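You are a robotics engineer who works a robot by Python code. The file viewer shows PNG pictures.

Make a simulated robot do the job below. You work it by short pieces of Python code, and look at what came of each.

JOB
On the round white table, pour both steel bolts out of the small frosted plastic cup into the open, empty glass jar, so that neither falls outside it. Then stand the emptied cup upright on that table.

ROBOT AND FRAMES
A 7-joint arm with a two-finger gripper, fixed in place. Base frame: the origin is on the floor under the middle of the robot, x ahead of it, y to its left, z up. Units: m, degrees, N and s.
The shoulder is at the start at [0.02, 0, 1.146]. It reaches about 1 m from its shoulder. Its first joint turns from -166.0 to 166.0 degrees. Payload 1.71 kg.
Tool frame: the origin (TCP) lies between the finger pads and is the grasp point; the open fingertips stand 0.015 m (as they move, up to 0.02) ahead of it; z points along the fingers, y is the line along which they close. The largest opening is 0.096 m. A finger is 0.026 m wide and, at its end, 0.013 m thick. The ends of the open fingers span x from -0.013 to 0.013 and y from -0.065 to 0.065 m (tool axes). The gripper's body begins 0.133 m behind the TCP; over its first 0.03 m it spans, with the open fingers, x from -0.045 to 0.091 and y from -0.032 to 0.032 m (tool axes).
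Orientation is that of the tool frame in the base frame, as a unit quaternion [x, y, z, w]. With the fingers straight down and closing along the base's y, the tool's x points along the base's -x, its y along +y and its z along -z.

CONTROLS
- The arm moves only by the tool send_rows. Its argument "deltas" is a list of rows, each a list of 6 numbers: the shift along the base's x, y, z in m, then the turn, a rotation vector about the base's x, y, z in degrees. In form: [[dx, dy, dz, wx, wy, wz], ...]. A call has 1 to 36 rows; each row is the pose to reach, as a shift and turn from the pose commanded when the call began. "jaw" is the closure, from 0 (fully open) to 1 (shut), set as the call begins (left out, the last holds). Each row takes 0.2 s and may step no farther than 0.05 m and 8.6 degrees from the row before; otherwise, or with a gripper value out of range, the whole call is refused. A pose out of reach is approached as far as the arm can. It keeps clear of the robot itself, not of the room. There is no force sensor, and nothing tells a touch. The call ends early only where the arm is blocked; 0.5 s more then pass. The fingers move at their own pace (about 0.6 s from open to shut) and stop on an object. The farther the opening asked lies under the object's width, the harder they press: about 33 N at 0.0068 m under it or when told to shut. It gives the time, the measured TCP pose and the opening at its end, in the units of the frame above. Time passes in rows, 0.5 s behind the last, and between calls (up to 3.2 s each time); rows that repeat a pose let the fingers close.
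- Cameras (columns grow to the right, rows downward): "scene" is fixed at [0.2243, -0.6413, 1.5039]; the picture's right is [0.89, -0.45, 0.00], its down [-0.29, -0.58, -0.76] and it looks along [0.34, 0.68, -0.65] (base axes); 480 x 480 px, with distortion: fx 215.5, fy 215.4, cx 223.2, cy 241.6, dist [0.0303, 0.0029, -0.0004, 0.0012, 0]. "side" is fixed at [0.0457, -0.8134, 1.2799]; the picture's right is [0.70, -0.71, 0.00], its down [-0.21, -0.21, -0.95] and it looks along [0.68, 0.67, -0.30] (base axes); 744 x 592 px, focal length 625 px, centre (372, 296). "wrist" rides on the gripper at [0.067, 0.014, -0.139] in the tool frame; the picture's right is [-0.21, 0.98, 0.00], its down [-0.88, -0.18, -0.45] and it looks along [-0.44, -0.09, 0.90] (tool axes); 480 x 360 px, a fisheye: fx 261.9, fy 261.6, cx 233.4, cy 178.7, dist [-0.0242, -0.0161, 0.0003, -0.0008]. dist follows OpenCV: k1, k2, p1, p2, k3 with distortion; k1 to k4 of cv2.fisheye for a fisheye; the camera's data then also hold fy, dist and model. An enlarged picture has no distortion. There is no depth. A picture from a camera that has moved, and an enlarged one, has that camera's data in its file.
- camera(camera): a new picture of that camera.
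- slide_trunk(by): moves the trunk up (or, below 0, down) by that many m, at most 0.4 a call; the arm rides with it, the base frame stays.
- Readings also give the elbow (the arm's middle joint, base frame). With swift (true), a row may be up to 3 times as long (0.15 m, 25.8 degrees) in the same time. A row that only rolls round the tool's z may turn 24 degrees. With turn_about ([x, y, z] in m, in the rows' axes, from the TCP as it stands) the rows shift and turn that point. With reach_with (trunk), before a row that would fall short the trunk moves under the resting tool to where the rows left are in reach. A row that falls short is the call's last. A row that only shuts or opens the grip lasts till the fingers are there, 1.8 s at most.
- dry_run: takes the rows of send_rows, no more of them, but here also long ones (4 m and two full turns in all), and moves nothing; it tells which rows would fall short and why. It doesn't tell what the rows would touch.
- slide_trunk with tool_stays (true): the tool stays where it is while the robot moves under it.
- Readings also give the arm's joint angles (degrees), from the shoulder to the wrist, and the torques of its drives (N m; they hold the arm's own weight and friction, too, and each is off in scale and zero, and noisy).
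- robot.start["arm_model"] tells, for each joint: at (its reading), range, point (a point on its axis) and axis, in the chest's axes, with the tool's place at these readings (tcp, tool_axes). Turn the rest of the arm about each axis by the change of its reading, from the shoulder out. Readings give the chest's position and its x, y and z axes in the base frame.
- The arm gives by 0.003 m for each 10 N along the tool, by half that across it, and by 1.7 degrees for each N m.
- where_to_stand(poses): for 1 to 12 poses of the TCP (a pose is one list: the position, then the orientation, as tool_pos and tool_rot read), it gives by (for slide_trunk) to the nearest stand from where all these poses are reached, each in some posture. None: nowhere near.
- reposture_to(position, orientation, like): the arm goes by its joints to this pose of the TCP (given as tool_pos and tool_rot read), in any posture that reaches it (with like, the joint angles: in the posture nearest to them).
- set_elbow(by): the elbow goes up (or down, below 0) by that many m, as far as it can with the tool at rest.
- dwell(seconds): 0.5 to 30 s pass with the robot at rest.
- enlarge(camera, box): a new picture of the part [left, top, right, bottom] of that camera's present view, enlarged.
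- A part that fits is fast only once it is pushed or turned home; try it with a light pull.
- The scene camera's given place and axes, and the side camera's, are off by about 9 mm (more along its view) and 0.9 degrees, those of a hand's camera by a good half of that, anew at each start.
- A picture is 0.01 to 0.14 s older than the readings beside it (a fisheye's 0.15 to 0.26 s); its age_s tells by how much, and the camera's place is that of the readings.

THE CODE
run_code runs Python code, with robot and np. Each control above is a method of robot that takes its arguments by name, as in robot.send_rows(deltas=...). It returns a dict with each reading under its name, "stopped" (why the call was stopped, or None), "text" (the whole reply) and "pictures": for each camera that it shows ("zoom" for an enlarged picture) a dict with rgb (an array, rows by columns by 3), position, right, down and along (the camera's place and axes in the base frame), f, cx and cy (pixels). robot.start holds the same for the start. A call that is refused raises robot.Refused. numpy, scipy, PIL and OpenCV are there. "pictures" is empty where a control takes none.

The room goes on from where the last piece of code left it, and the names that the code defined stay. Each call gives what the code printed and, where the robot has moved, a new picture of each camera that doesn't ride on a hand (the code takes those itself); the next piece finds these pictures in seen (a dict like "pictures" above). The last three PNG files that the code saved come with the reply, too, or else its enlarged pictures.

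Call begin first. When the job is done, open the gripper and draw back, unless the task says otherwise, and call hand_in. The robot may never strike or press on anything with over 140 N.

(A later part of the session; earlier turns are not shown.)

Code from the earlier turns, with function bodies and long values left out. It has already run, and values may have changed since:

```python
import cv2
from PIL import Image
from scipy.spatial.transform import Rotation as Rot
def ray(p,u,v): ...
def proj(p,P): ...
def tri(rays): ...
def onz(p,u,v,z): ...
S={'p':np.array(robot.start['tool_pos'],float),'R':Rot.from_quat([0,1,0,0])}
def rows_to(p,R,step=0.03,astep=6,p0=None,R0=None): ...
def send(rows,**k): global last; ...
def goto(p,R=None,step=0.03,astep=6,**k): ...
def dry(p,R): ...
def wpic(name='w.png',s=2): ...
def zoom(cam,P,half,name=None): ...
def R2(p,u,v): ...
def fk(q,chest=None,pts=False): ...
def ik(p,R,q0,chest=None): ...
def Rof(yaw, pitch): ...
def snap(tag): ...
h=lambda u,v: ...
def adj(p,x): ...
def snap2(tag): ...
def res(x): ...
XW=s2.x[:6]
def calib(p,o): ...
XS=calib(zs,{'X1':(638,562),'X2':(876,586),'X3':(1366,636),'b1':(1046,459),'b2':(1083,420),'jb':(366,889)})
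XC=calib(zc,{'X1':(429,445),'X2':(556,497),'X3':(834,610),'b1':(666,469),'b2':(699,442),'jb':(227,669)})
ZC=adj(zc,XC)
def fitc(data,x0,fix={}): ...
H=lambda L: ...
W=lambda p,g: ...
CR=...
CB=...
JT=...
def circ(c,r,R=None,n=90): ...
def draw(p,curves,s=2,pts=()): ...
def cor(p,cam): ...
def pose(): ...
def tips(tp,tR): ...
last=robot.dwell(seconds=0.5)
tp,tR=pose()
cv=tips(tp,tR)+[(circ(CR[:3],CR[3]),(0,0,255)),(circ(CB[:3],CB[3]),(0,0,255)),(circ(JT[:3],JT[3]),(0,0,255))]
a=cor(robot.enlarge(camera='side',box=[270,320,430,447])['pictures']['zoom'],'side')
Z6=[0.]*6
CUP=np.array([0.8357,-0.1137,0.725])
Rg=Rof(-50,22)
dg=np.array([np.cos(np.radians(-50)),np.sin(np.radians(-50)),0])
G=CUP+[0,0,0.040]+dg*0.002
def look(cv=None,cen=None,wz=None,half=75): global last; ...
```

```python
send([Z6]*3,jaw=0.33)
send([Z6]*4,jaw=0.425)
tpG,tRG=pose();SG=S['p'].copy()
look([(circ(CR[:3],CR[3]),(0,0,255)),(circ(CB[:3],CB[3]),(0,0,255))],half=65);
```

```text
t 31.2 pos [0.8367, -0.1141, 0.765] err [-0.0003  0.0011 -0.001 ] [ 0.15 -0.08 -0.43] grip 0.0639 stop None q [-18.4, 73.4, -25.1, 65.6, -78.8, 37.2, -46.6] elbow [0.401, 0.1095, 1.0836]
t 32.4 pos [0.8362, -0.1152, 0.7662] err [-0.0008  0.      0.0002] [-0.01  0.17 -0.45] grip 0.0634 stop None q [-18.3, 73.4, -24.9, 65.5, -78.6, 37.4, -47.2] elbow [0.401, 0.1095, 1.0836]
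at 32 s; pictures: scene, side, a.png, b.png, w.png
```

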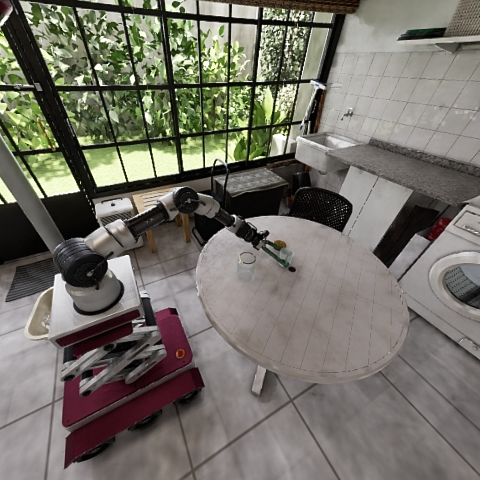

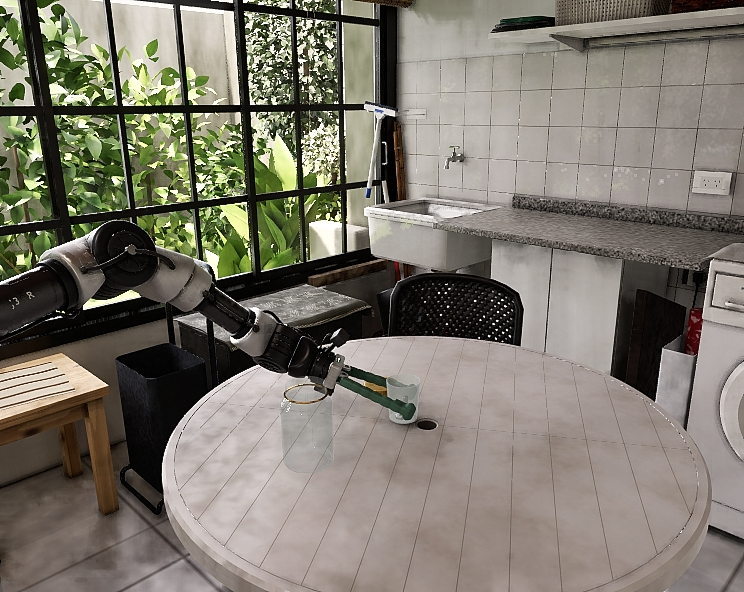

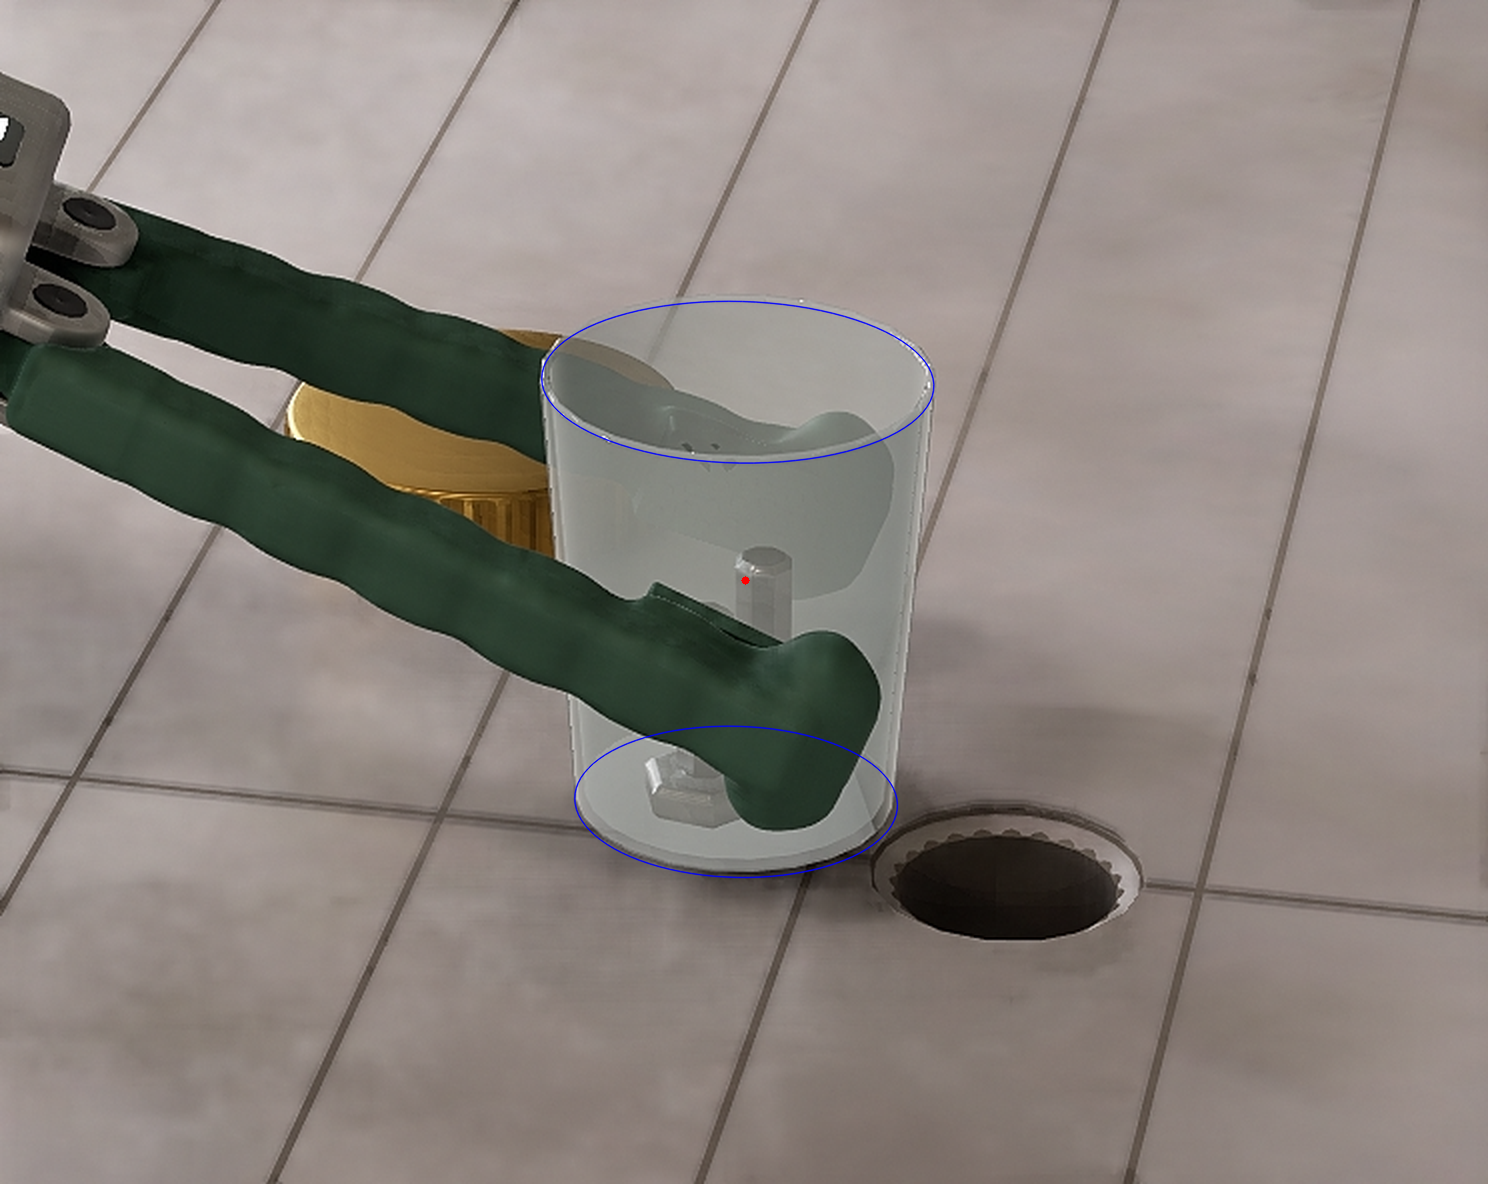

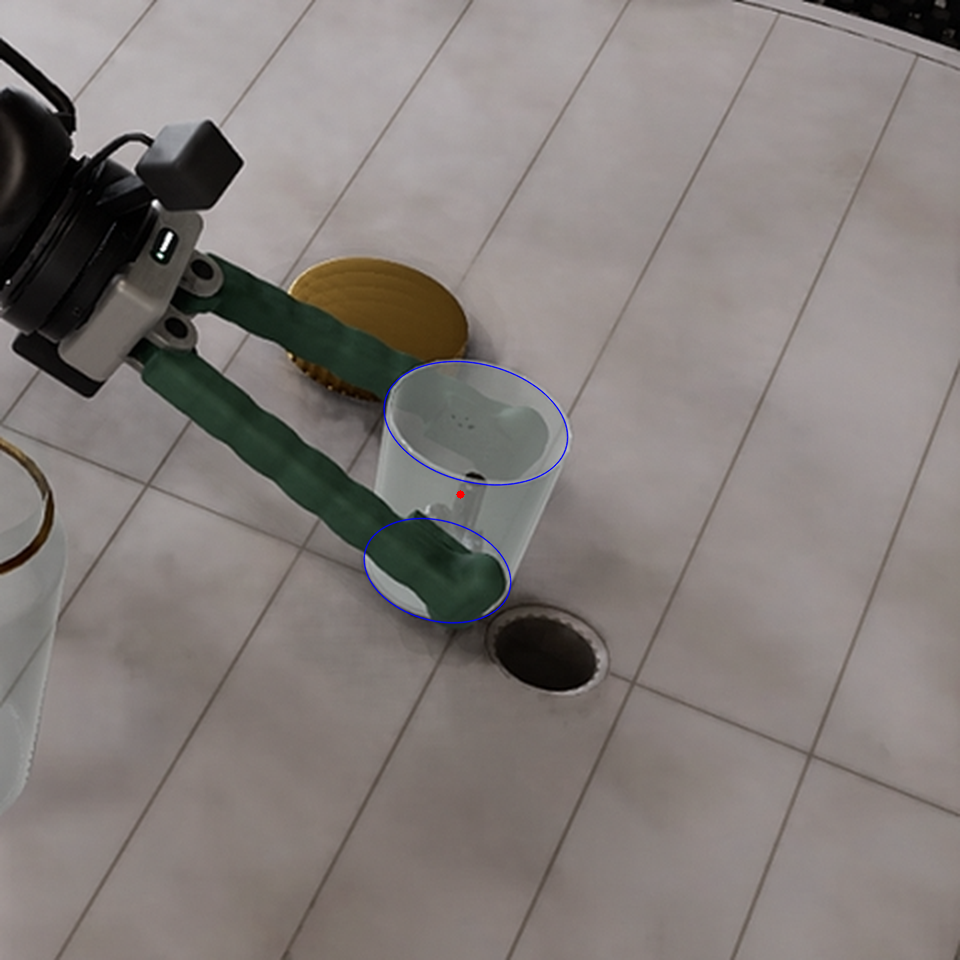

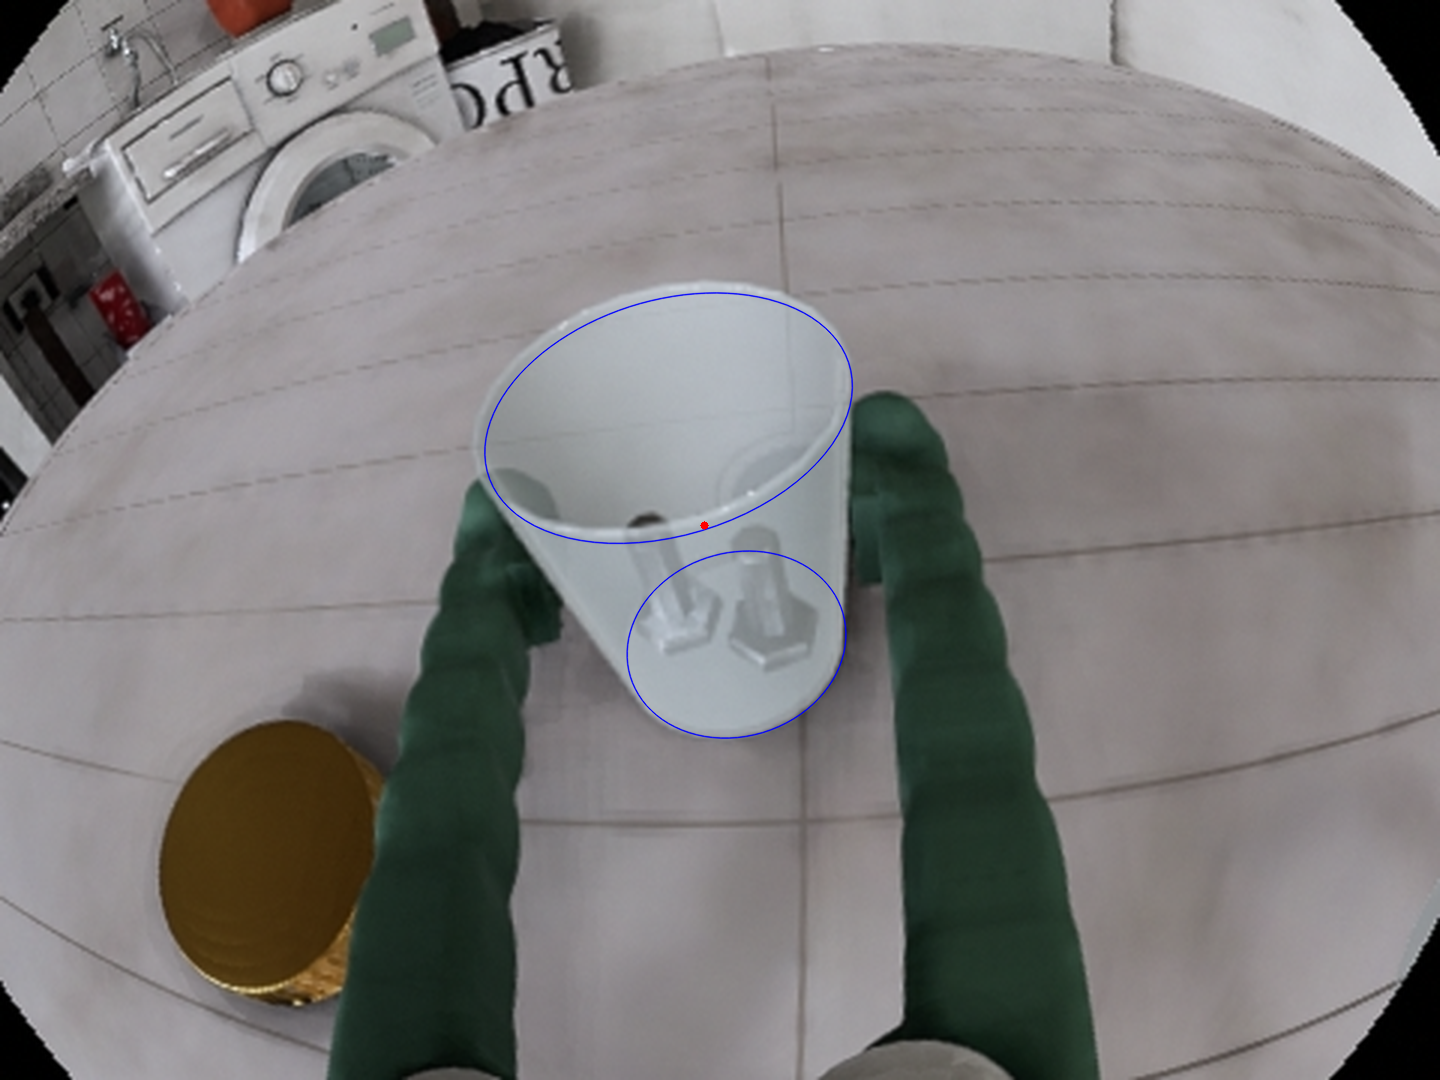

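```python
tpG=(tpG+np.array([0.8367,-0.1141,0.765]))/2
rimT=tRG.inv().apply(np.array([0.8357,-0.1137,0.8028])-tpG);botT=tRG.inv().apply(np.array([0.8359,-0.1138,0.7258])-tpG)
RcT=tRG.inv()*Rot.from_euler('z',-50,degrees=True)   # cup frame in tool: x = pour heading, z = cup axis
print(rimT,botT)
def cupcv(tp=None,tR=None):
    if tp is None: tp,tR=pose()
    return [(circ(tp+tR.apply(rimT),0.0321,tR*RcT),(0,0,255)),(circ(tp+tR.apply(botT),0.027,tR*RcT),(0,0,255))]
goto(S['p']+[0,0,0.02],step=0.005)
goto([S['p'][0]-0.01,S['p'][1]+0.012,0.93],step=0.015)
look(cupcv(),half=65);
```

```text
[ 0.034   0.0001 -0.0151] [-0.0373 -0.0002  0.014 ]
t 34.1 pos [0.8355, -0.1147, 0.7856] err [-0.0015  0.0005 -0.0004] [ 0.05 -0.07 -0.04] grip 0.0682 stop None q [-18.6, 71.2, -25.3, 67.1, -79.0, 36.8, -47.5] elbow [0.3986, 0.1085, 1.0927]
t 36.6 pos [0.8273, -0.1045, 0.9273] err [ 0.0003 -0.0013 -0.0027] [ 0.07  0.2  -0.12] grip 0.0668 stop None q [-19.1, 55.6, -22.6, 72.4, -74.3, 39.5, -61.9] elbow [0.3591, 0.0993, 1.1952]
at 37 s; pictures: scene, side, a.png, b.png, w.png
```

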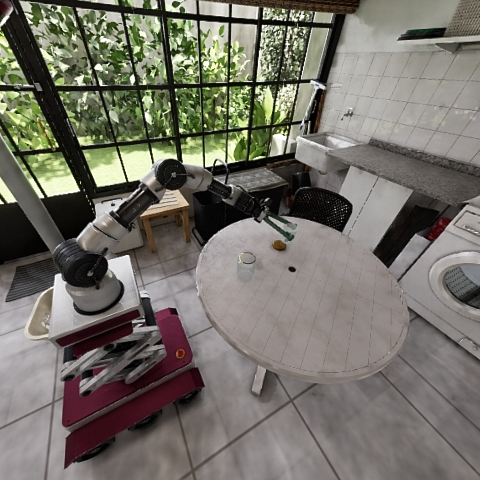

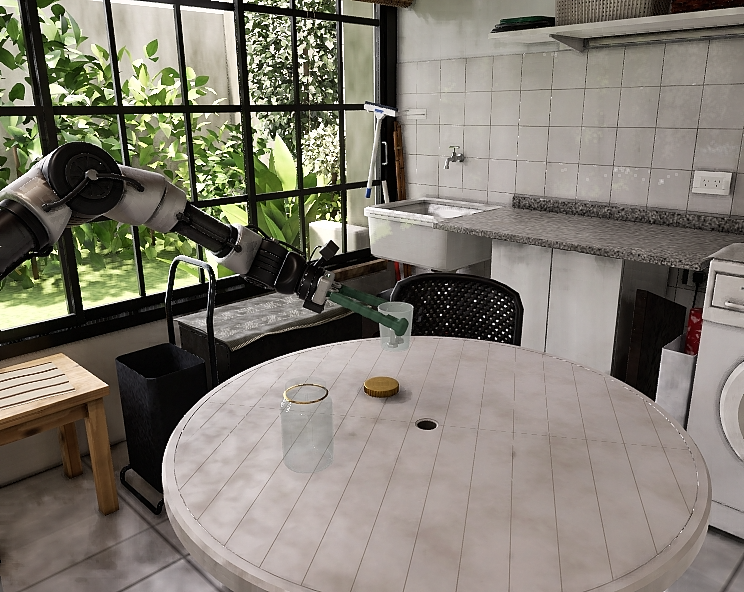

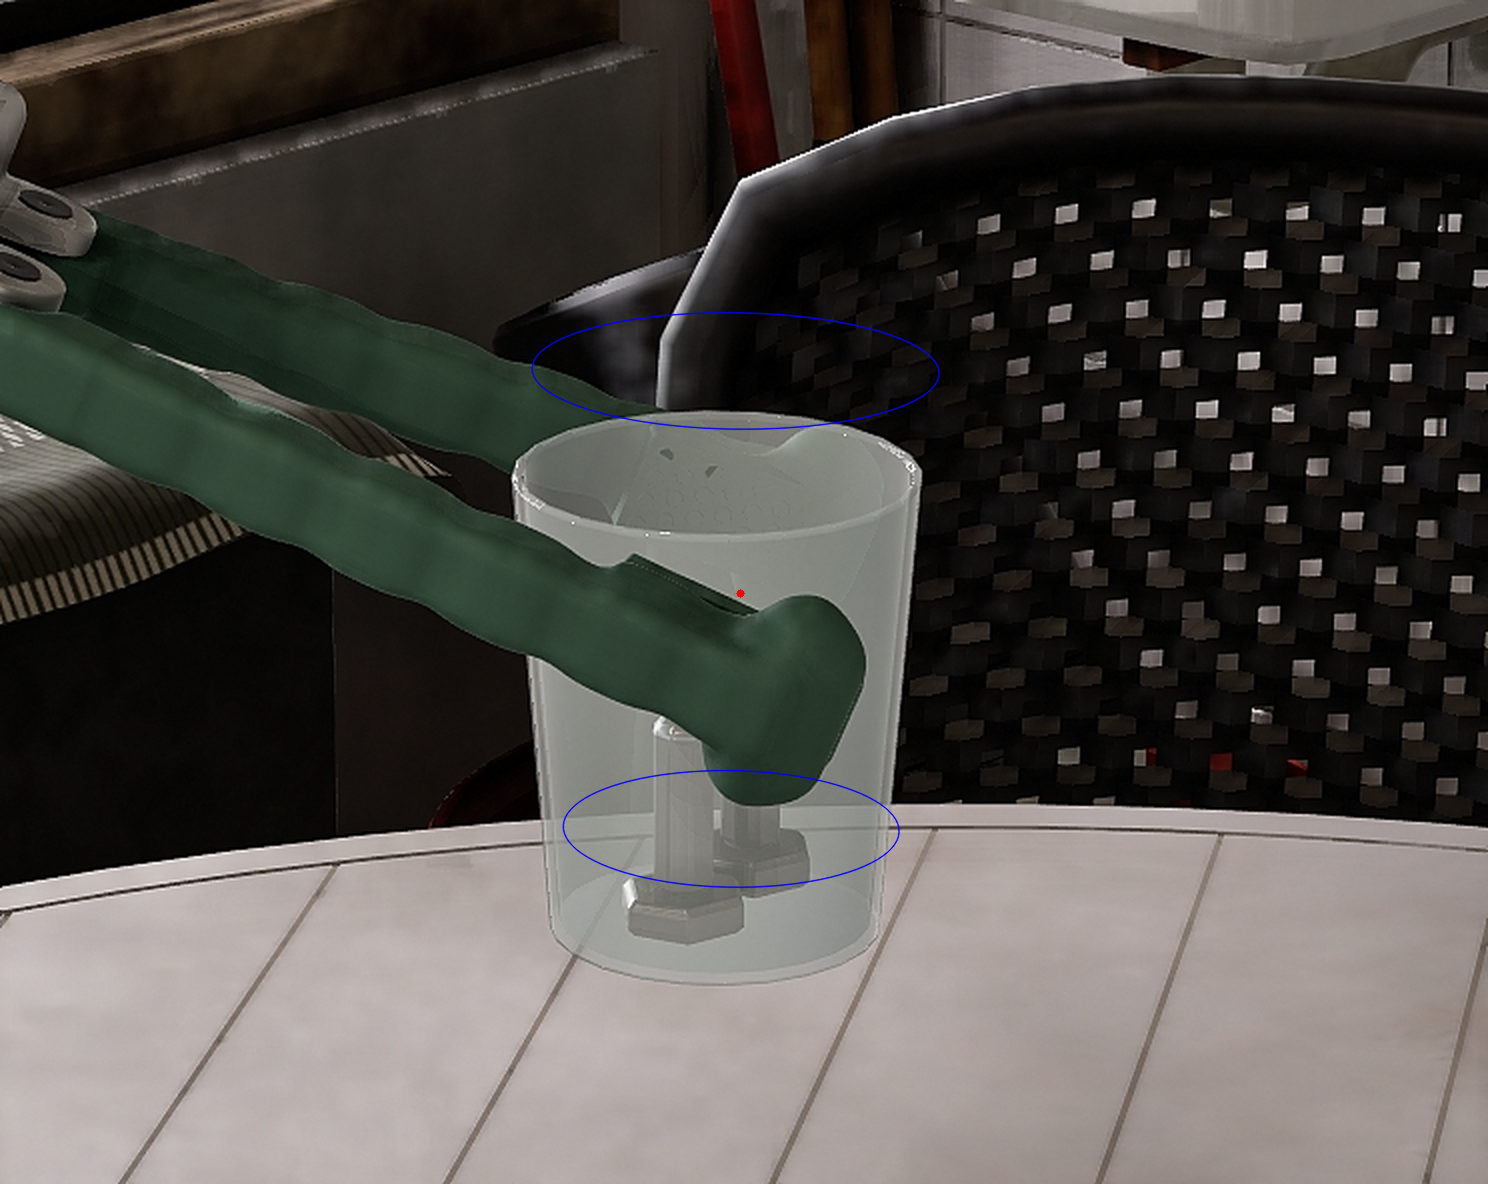

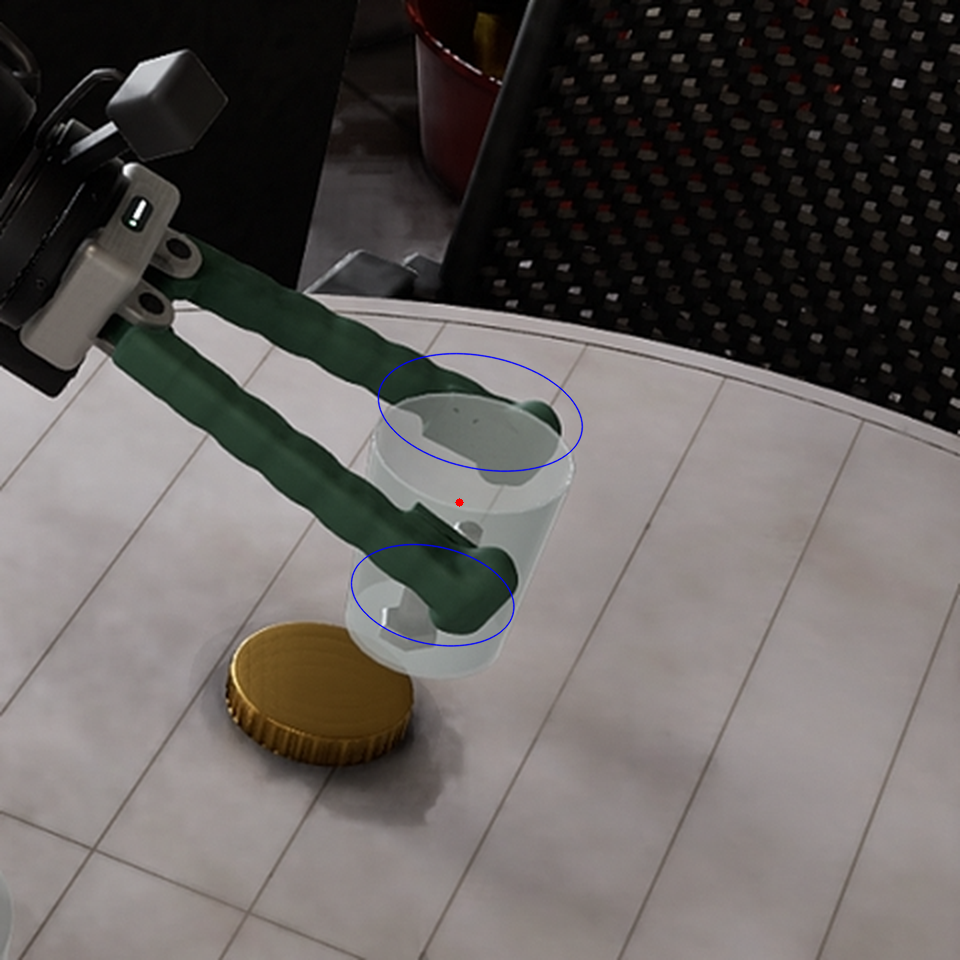

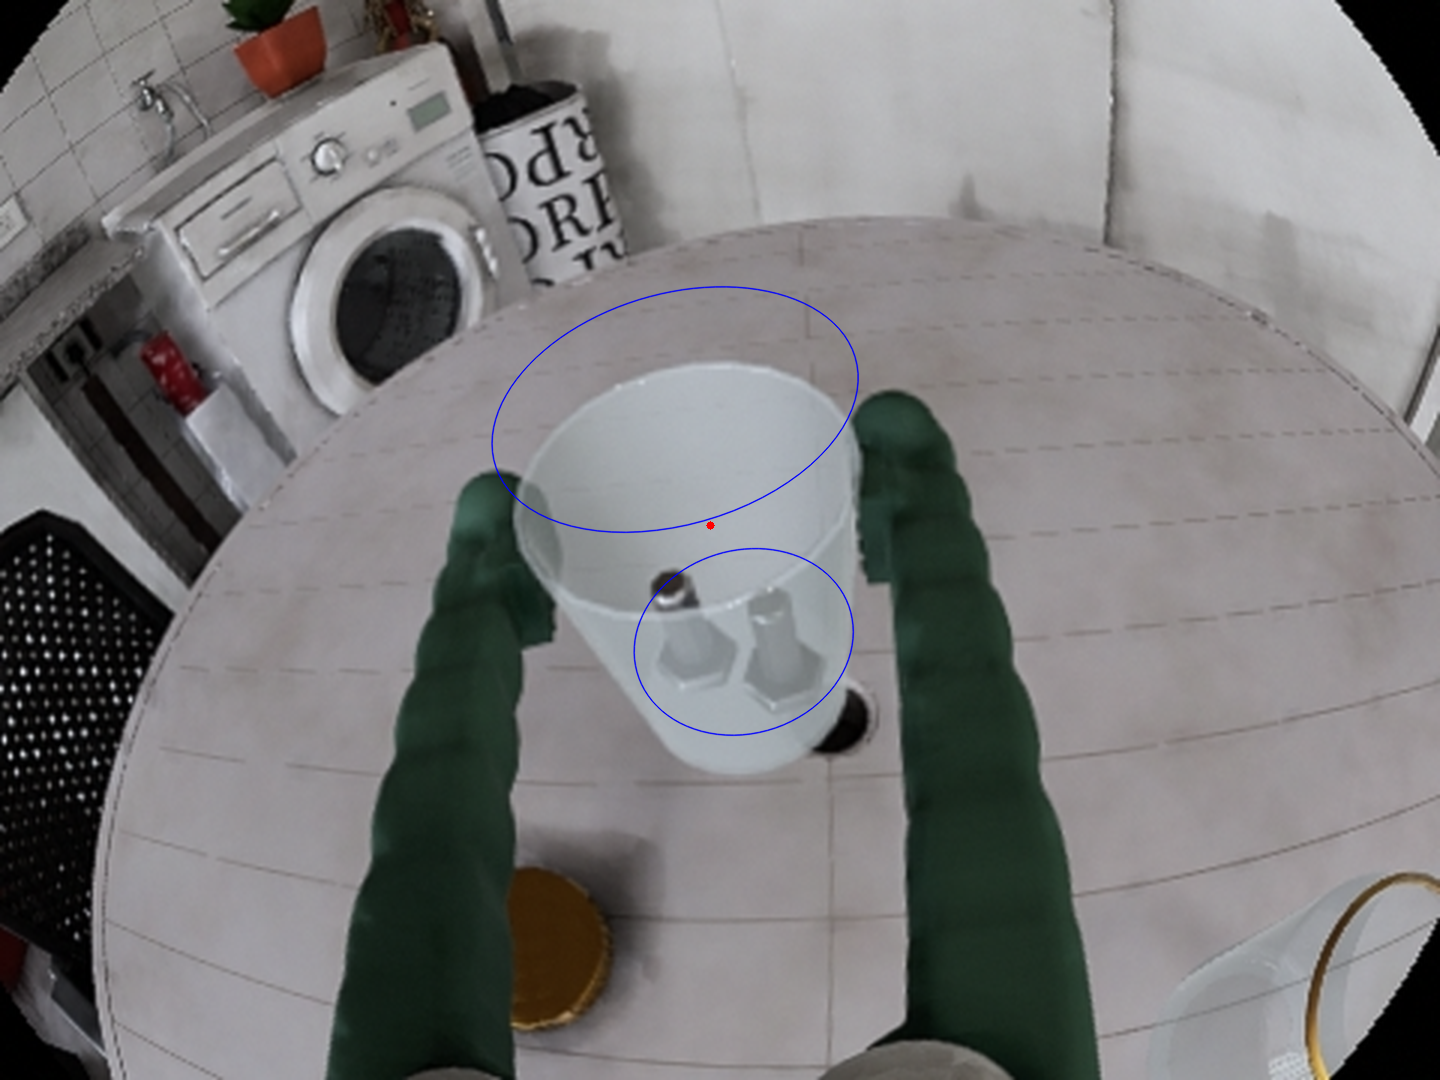

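```python
def wz():
    return robot.enlarge(camera='wrist',box=[140,90,320,270])['pictures']['zoom']
seq=[wz()]
print(last['joint torques'])
goto([0.825,-0.10,0.86],step=0.015);seq.append(wz())
goto([0.825,-0.10,0.80],step=0.012);seq.append(wz())
for i in range(3):
    last=robot.dwell(seconds=1.0);print(last['t'],last['grip_width'],last['tool_pos'],last['joint torques']);seq.append(wz())
look(cupcv(),half=65)
Image.fromarray(np.vstack([np.hstack([s_['rgb'] for s_ in seq[:3]]),np.hstack([s_['rgb'] for s_ in seq[3:]])])).save('b.png')
```

```text
[1.57, -30.02, -4.8, -9.03, -0.87, 0.73, 0.0]
t 38.1 pos [0.8242, -0.0996, 0.8611] err [-0.0008  0.0004  0.0011] [ 0.    0.06 -0.13] grip 0.0668 stop None q [-20.8, 62.0, -25.0, 73.1, -77.2, 37.9, -52.8] elbow [0.373, 0.118, 1.1523]
t 39.6 pos [0.8259, -0.098, 0.8001] err [0.0009 0.002  0.0001] [-0.03  0.07 -0.27] grip 0.0668 stop None q [-21.0, 68.7, -26.0, 70.5, -78.4, 37.3, -47.2] elbow [0.389, 0.1223, 1.1088]
40.6 0.0668 [0.8259, -0.0981, 0.8002] [1.92, -31.28, -5.66, -7.63, -0.61, 0.99, -0.02]
41.6 0.0668 [0.8259, -0.0981, 0.8002] [1.8, -31.69, -5.43, -7.56, -0.61, 0.95, -0.05]
42.6 0.0668 [0.8259, -0.0981, 0.8002] [1.66, -31.27, -5.75, -7.87, -0.63, 0.92, 0.05]
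at 43 s; pictures: scene, side, a.png, w.png, b.png
```

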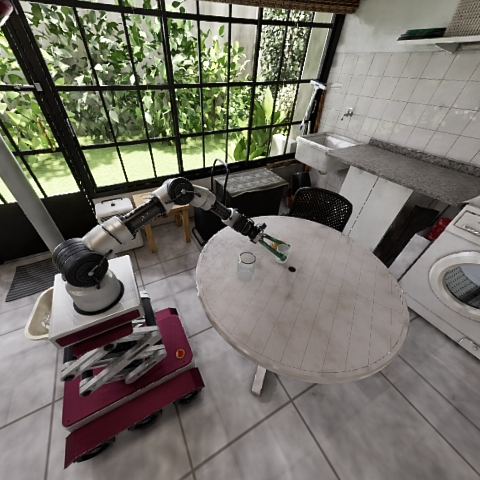

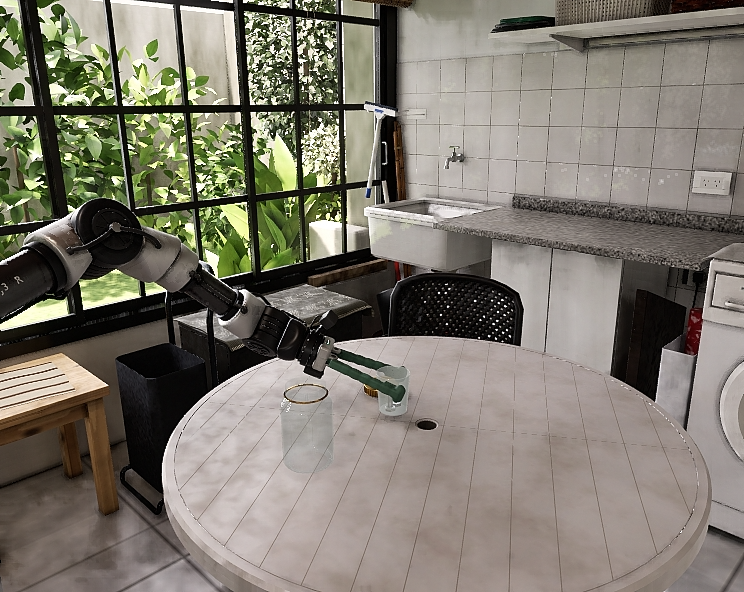

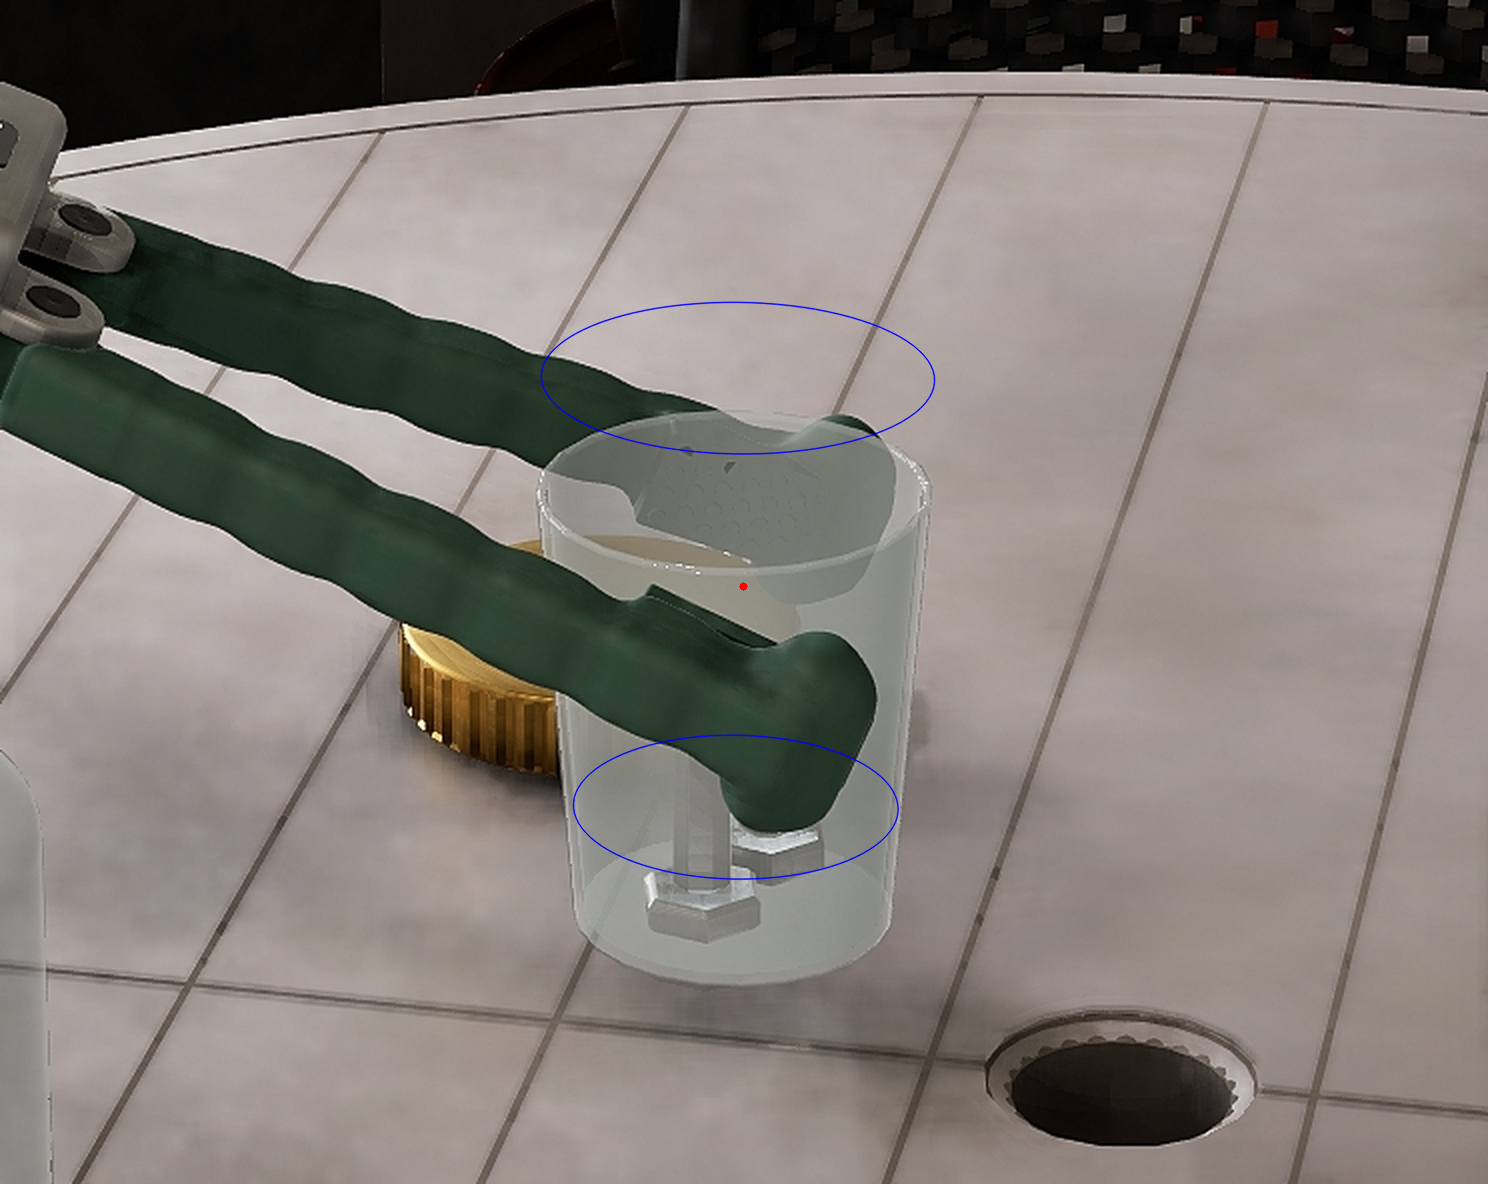

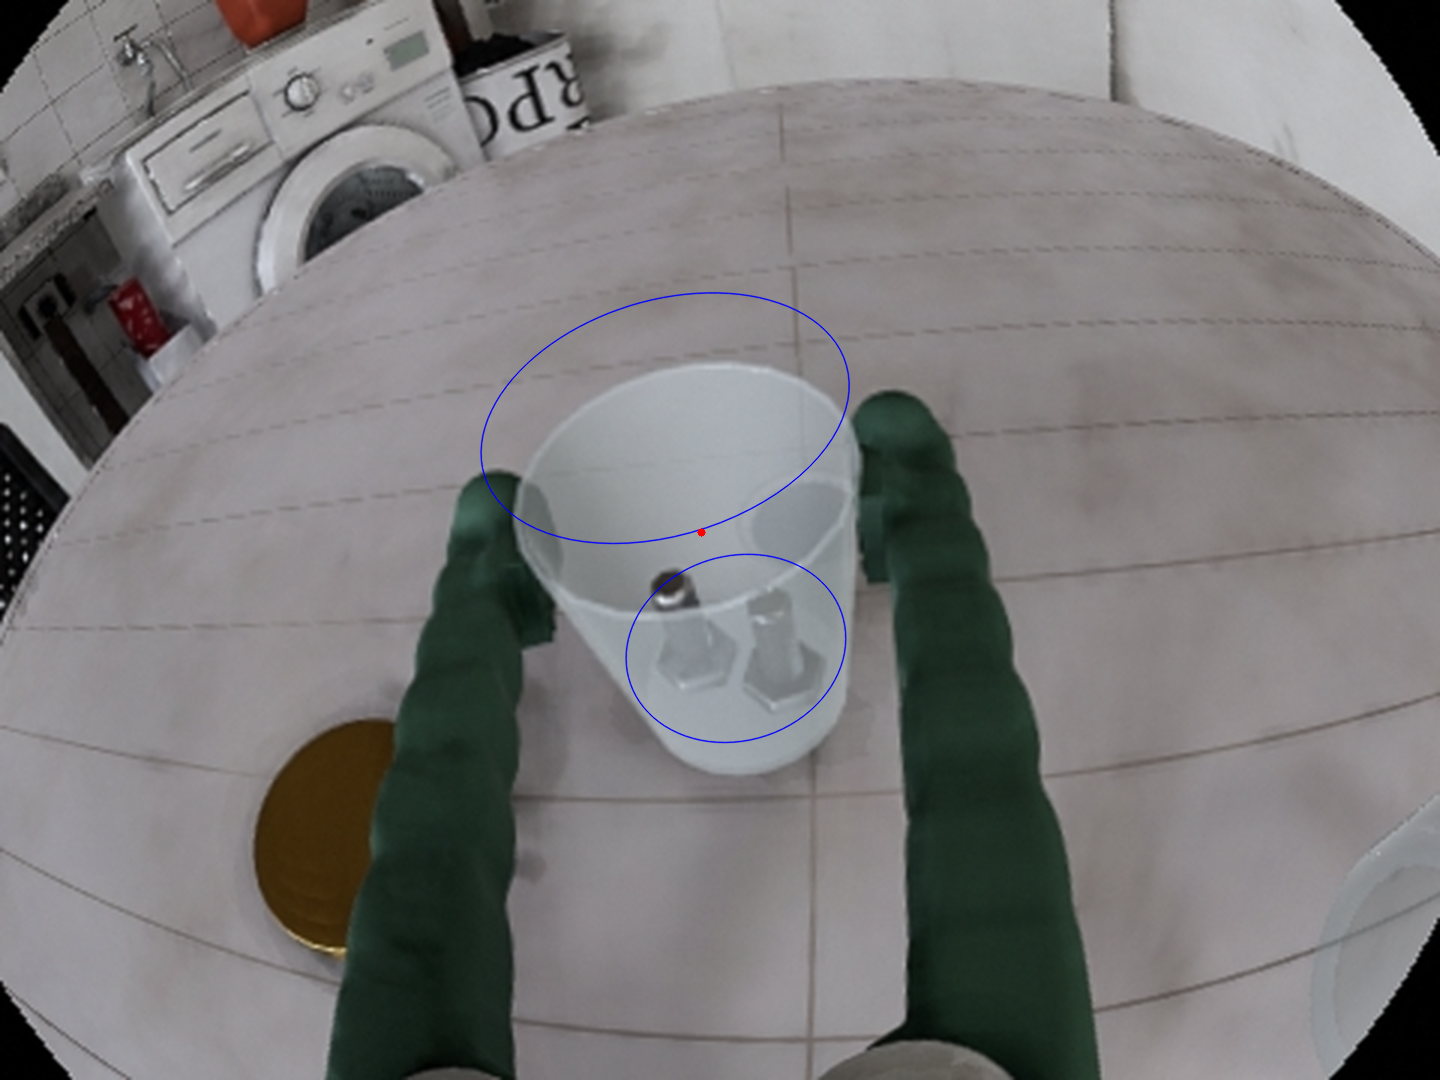

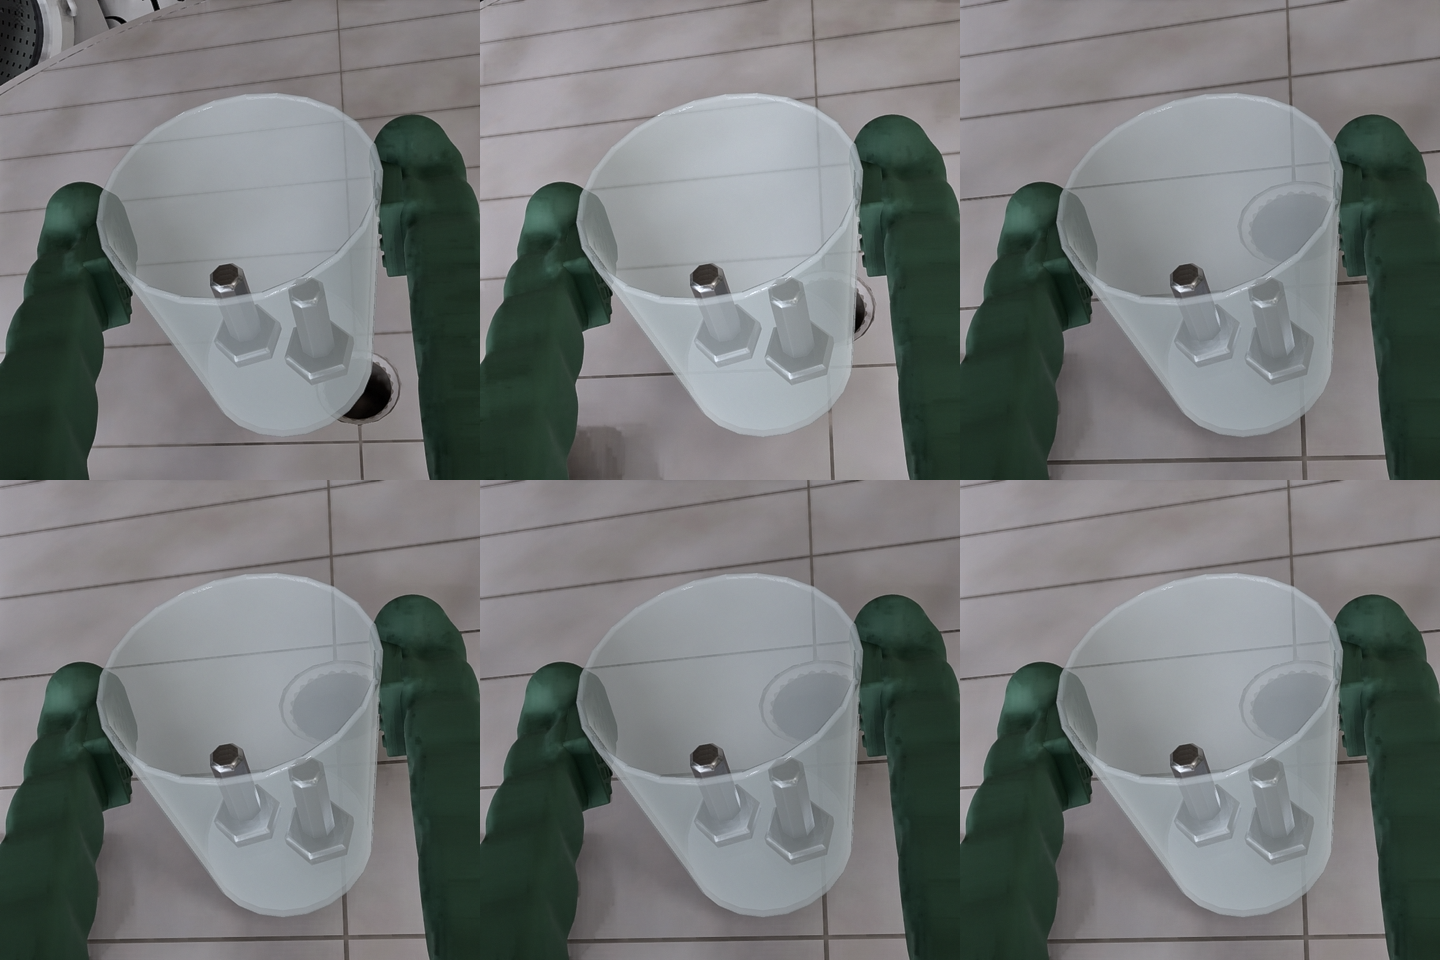

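```python
goto([0.825,-0.10,0.790],step=0.005)
goto([0.825,-0.10,0.7857],step=0.002)
print(last['joint torques'])
send([Z6]*5,jaw=0.12)
tpS,_=pose()
goto([0.825,-0.10,0.763],step=0.008)
cc=np.array([0.825,-0.10,0.725])+(CUP-SG)*[1,1,0]
print(cc)
look([(circ(cc+[0,0,0.077],CR[3]),(0,0,255)),(circ(cc,CB[3]),(0,0,255))],half=65);
```

```text
t 43.6 pos [0.8255, -0.0994, 0.79] err [0.0005 0.0006 0.    ] [-0.03  0.07 -0.27] grip 0.0668 stop None q [-21.1, 69.8, -26.2, 70.2, -78.6, 37.1, -46.1] elbow [0.3894, 0.1239, 1.1001]
t 44.6 pos [0.8253, -0.0995, 0.786] err [0.0003 0.0005 0.0003] [-0.18 -0.03 -0.35] grip 0.0668 stop None q [-21.1, 70.4, -26.3, 69.8, -78.7, 37.2, -45.7] elbow [0.3924, 0.1251, 1.0971]
[1.44, -29.19, -4.07, -7.45, -0.39, 0.2, -0.01]
t 45.9 pos [0.826, -0.0993, 0.7836] err [ 0.001   0.0007 -0.0021] [ 0.07  0.13 -0.39] grip 0.0842 stop None q [-21.0, 70.5, -26.2, 69.7, -78.5, 37.3, -46.0] elbow [0.3916, 0.1203, 1.0986]
t 47.1 pos [0.826, -0.1008, 0.7617] err [ 0.001  -0.0008 -0.0013] [-0.04  0.11 -0.49] grip 0.0842 stop None q [-20.9, 73.2, -26.4, 68.1, -78.7, 37.3, -44.4] elbow [0.3985, 0.1258, 1.0785]
[ 0.8237 -0.0985  0.725 ]
at 47 s; pictures: scene, side, a.png, b.png, w.png
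```

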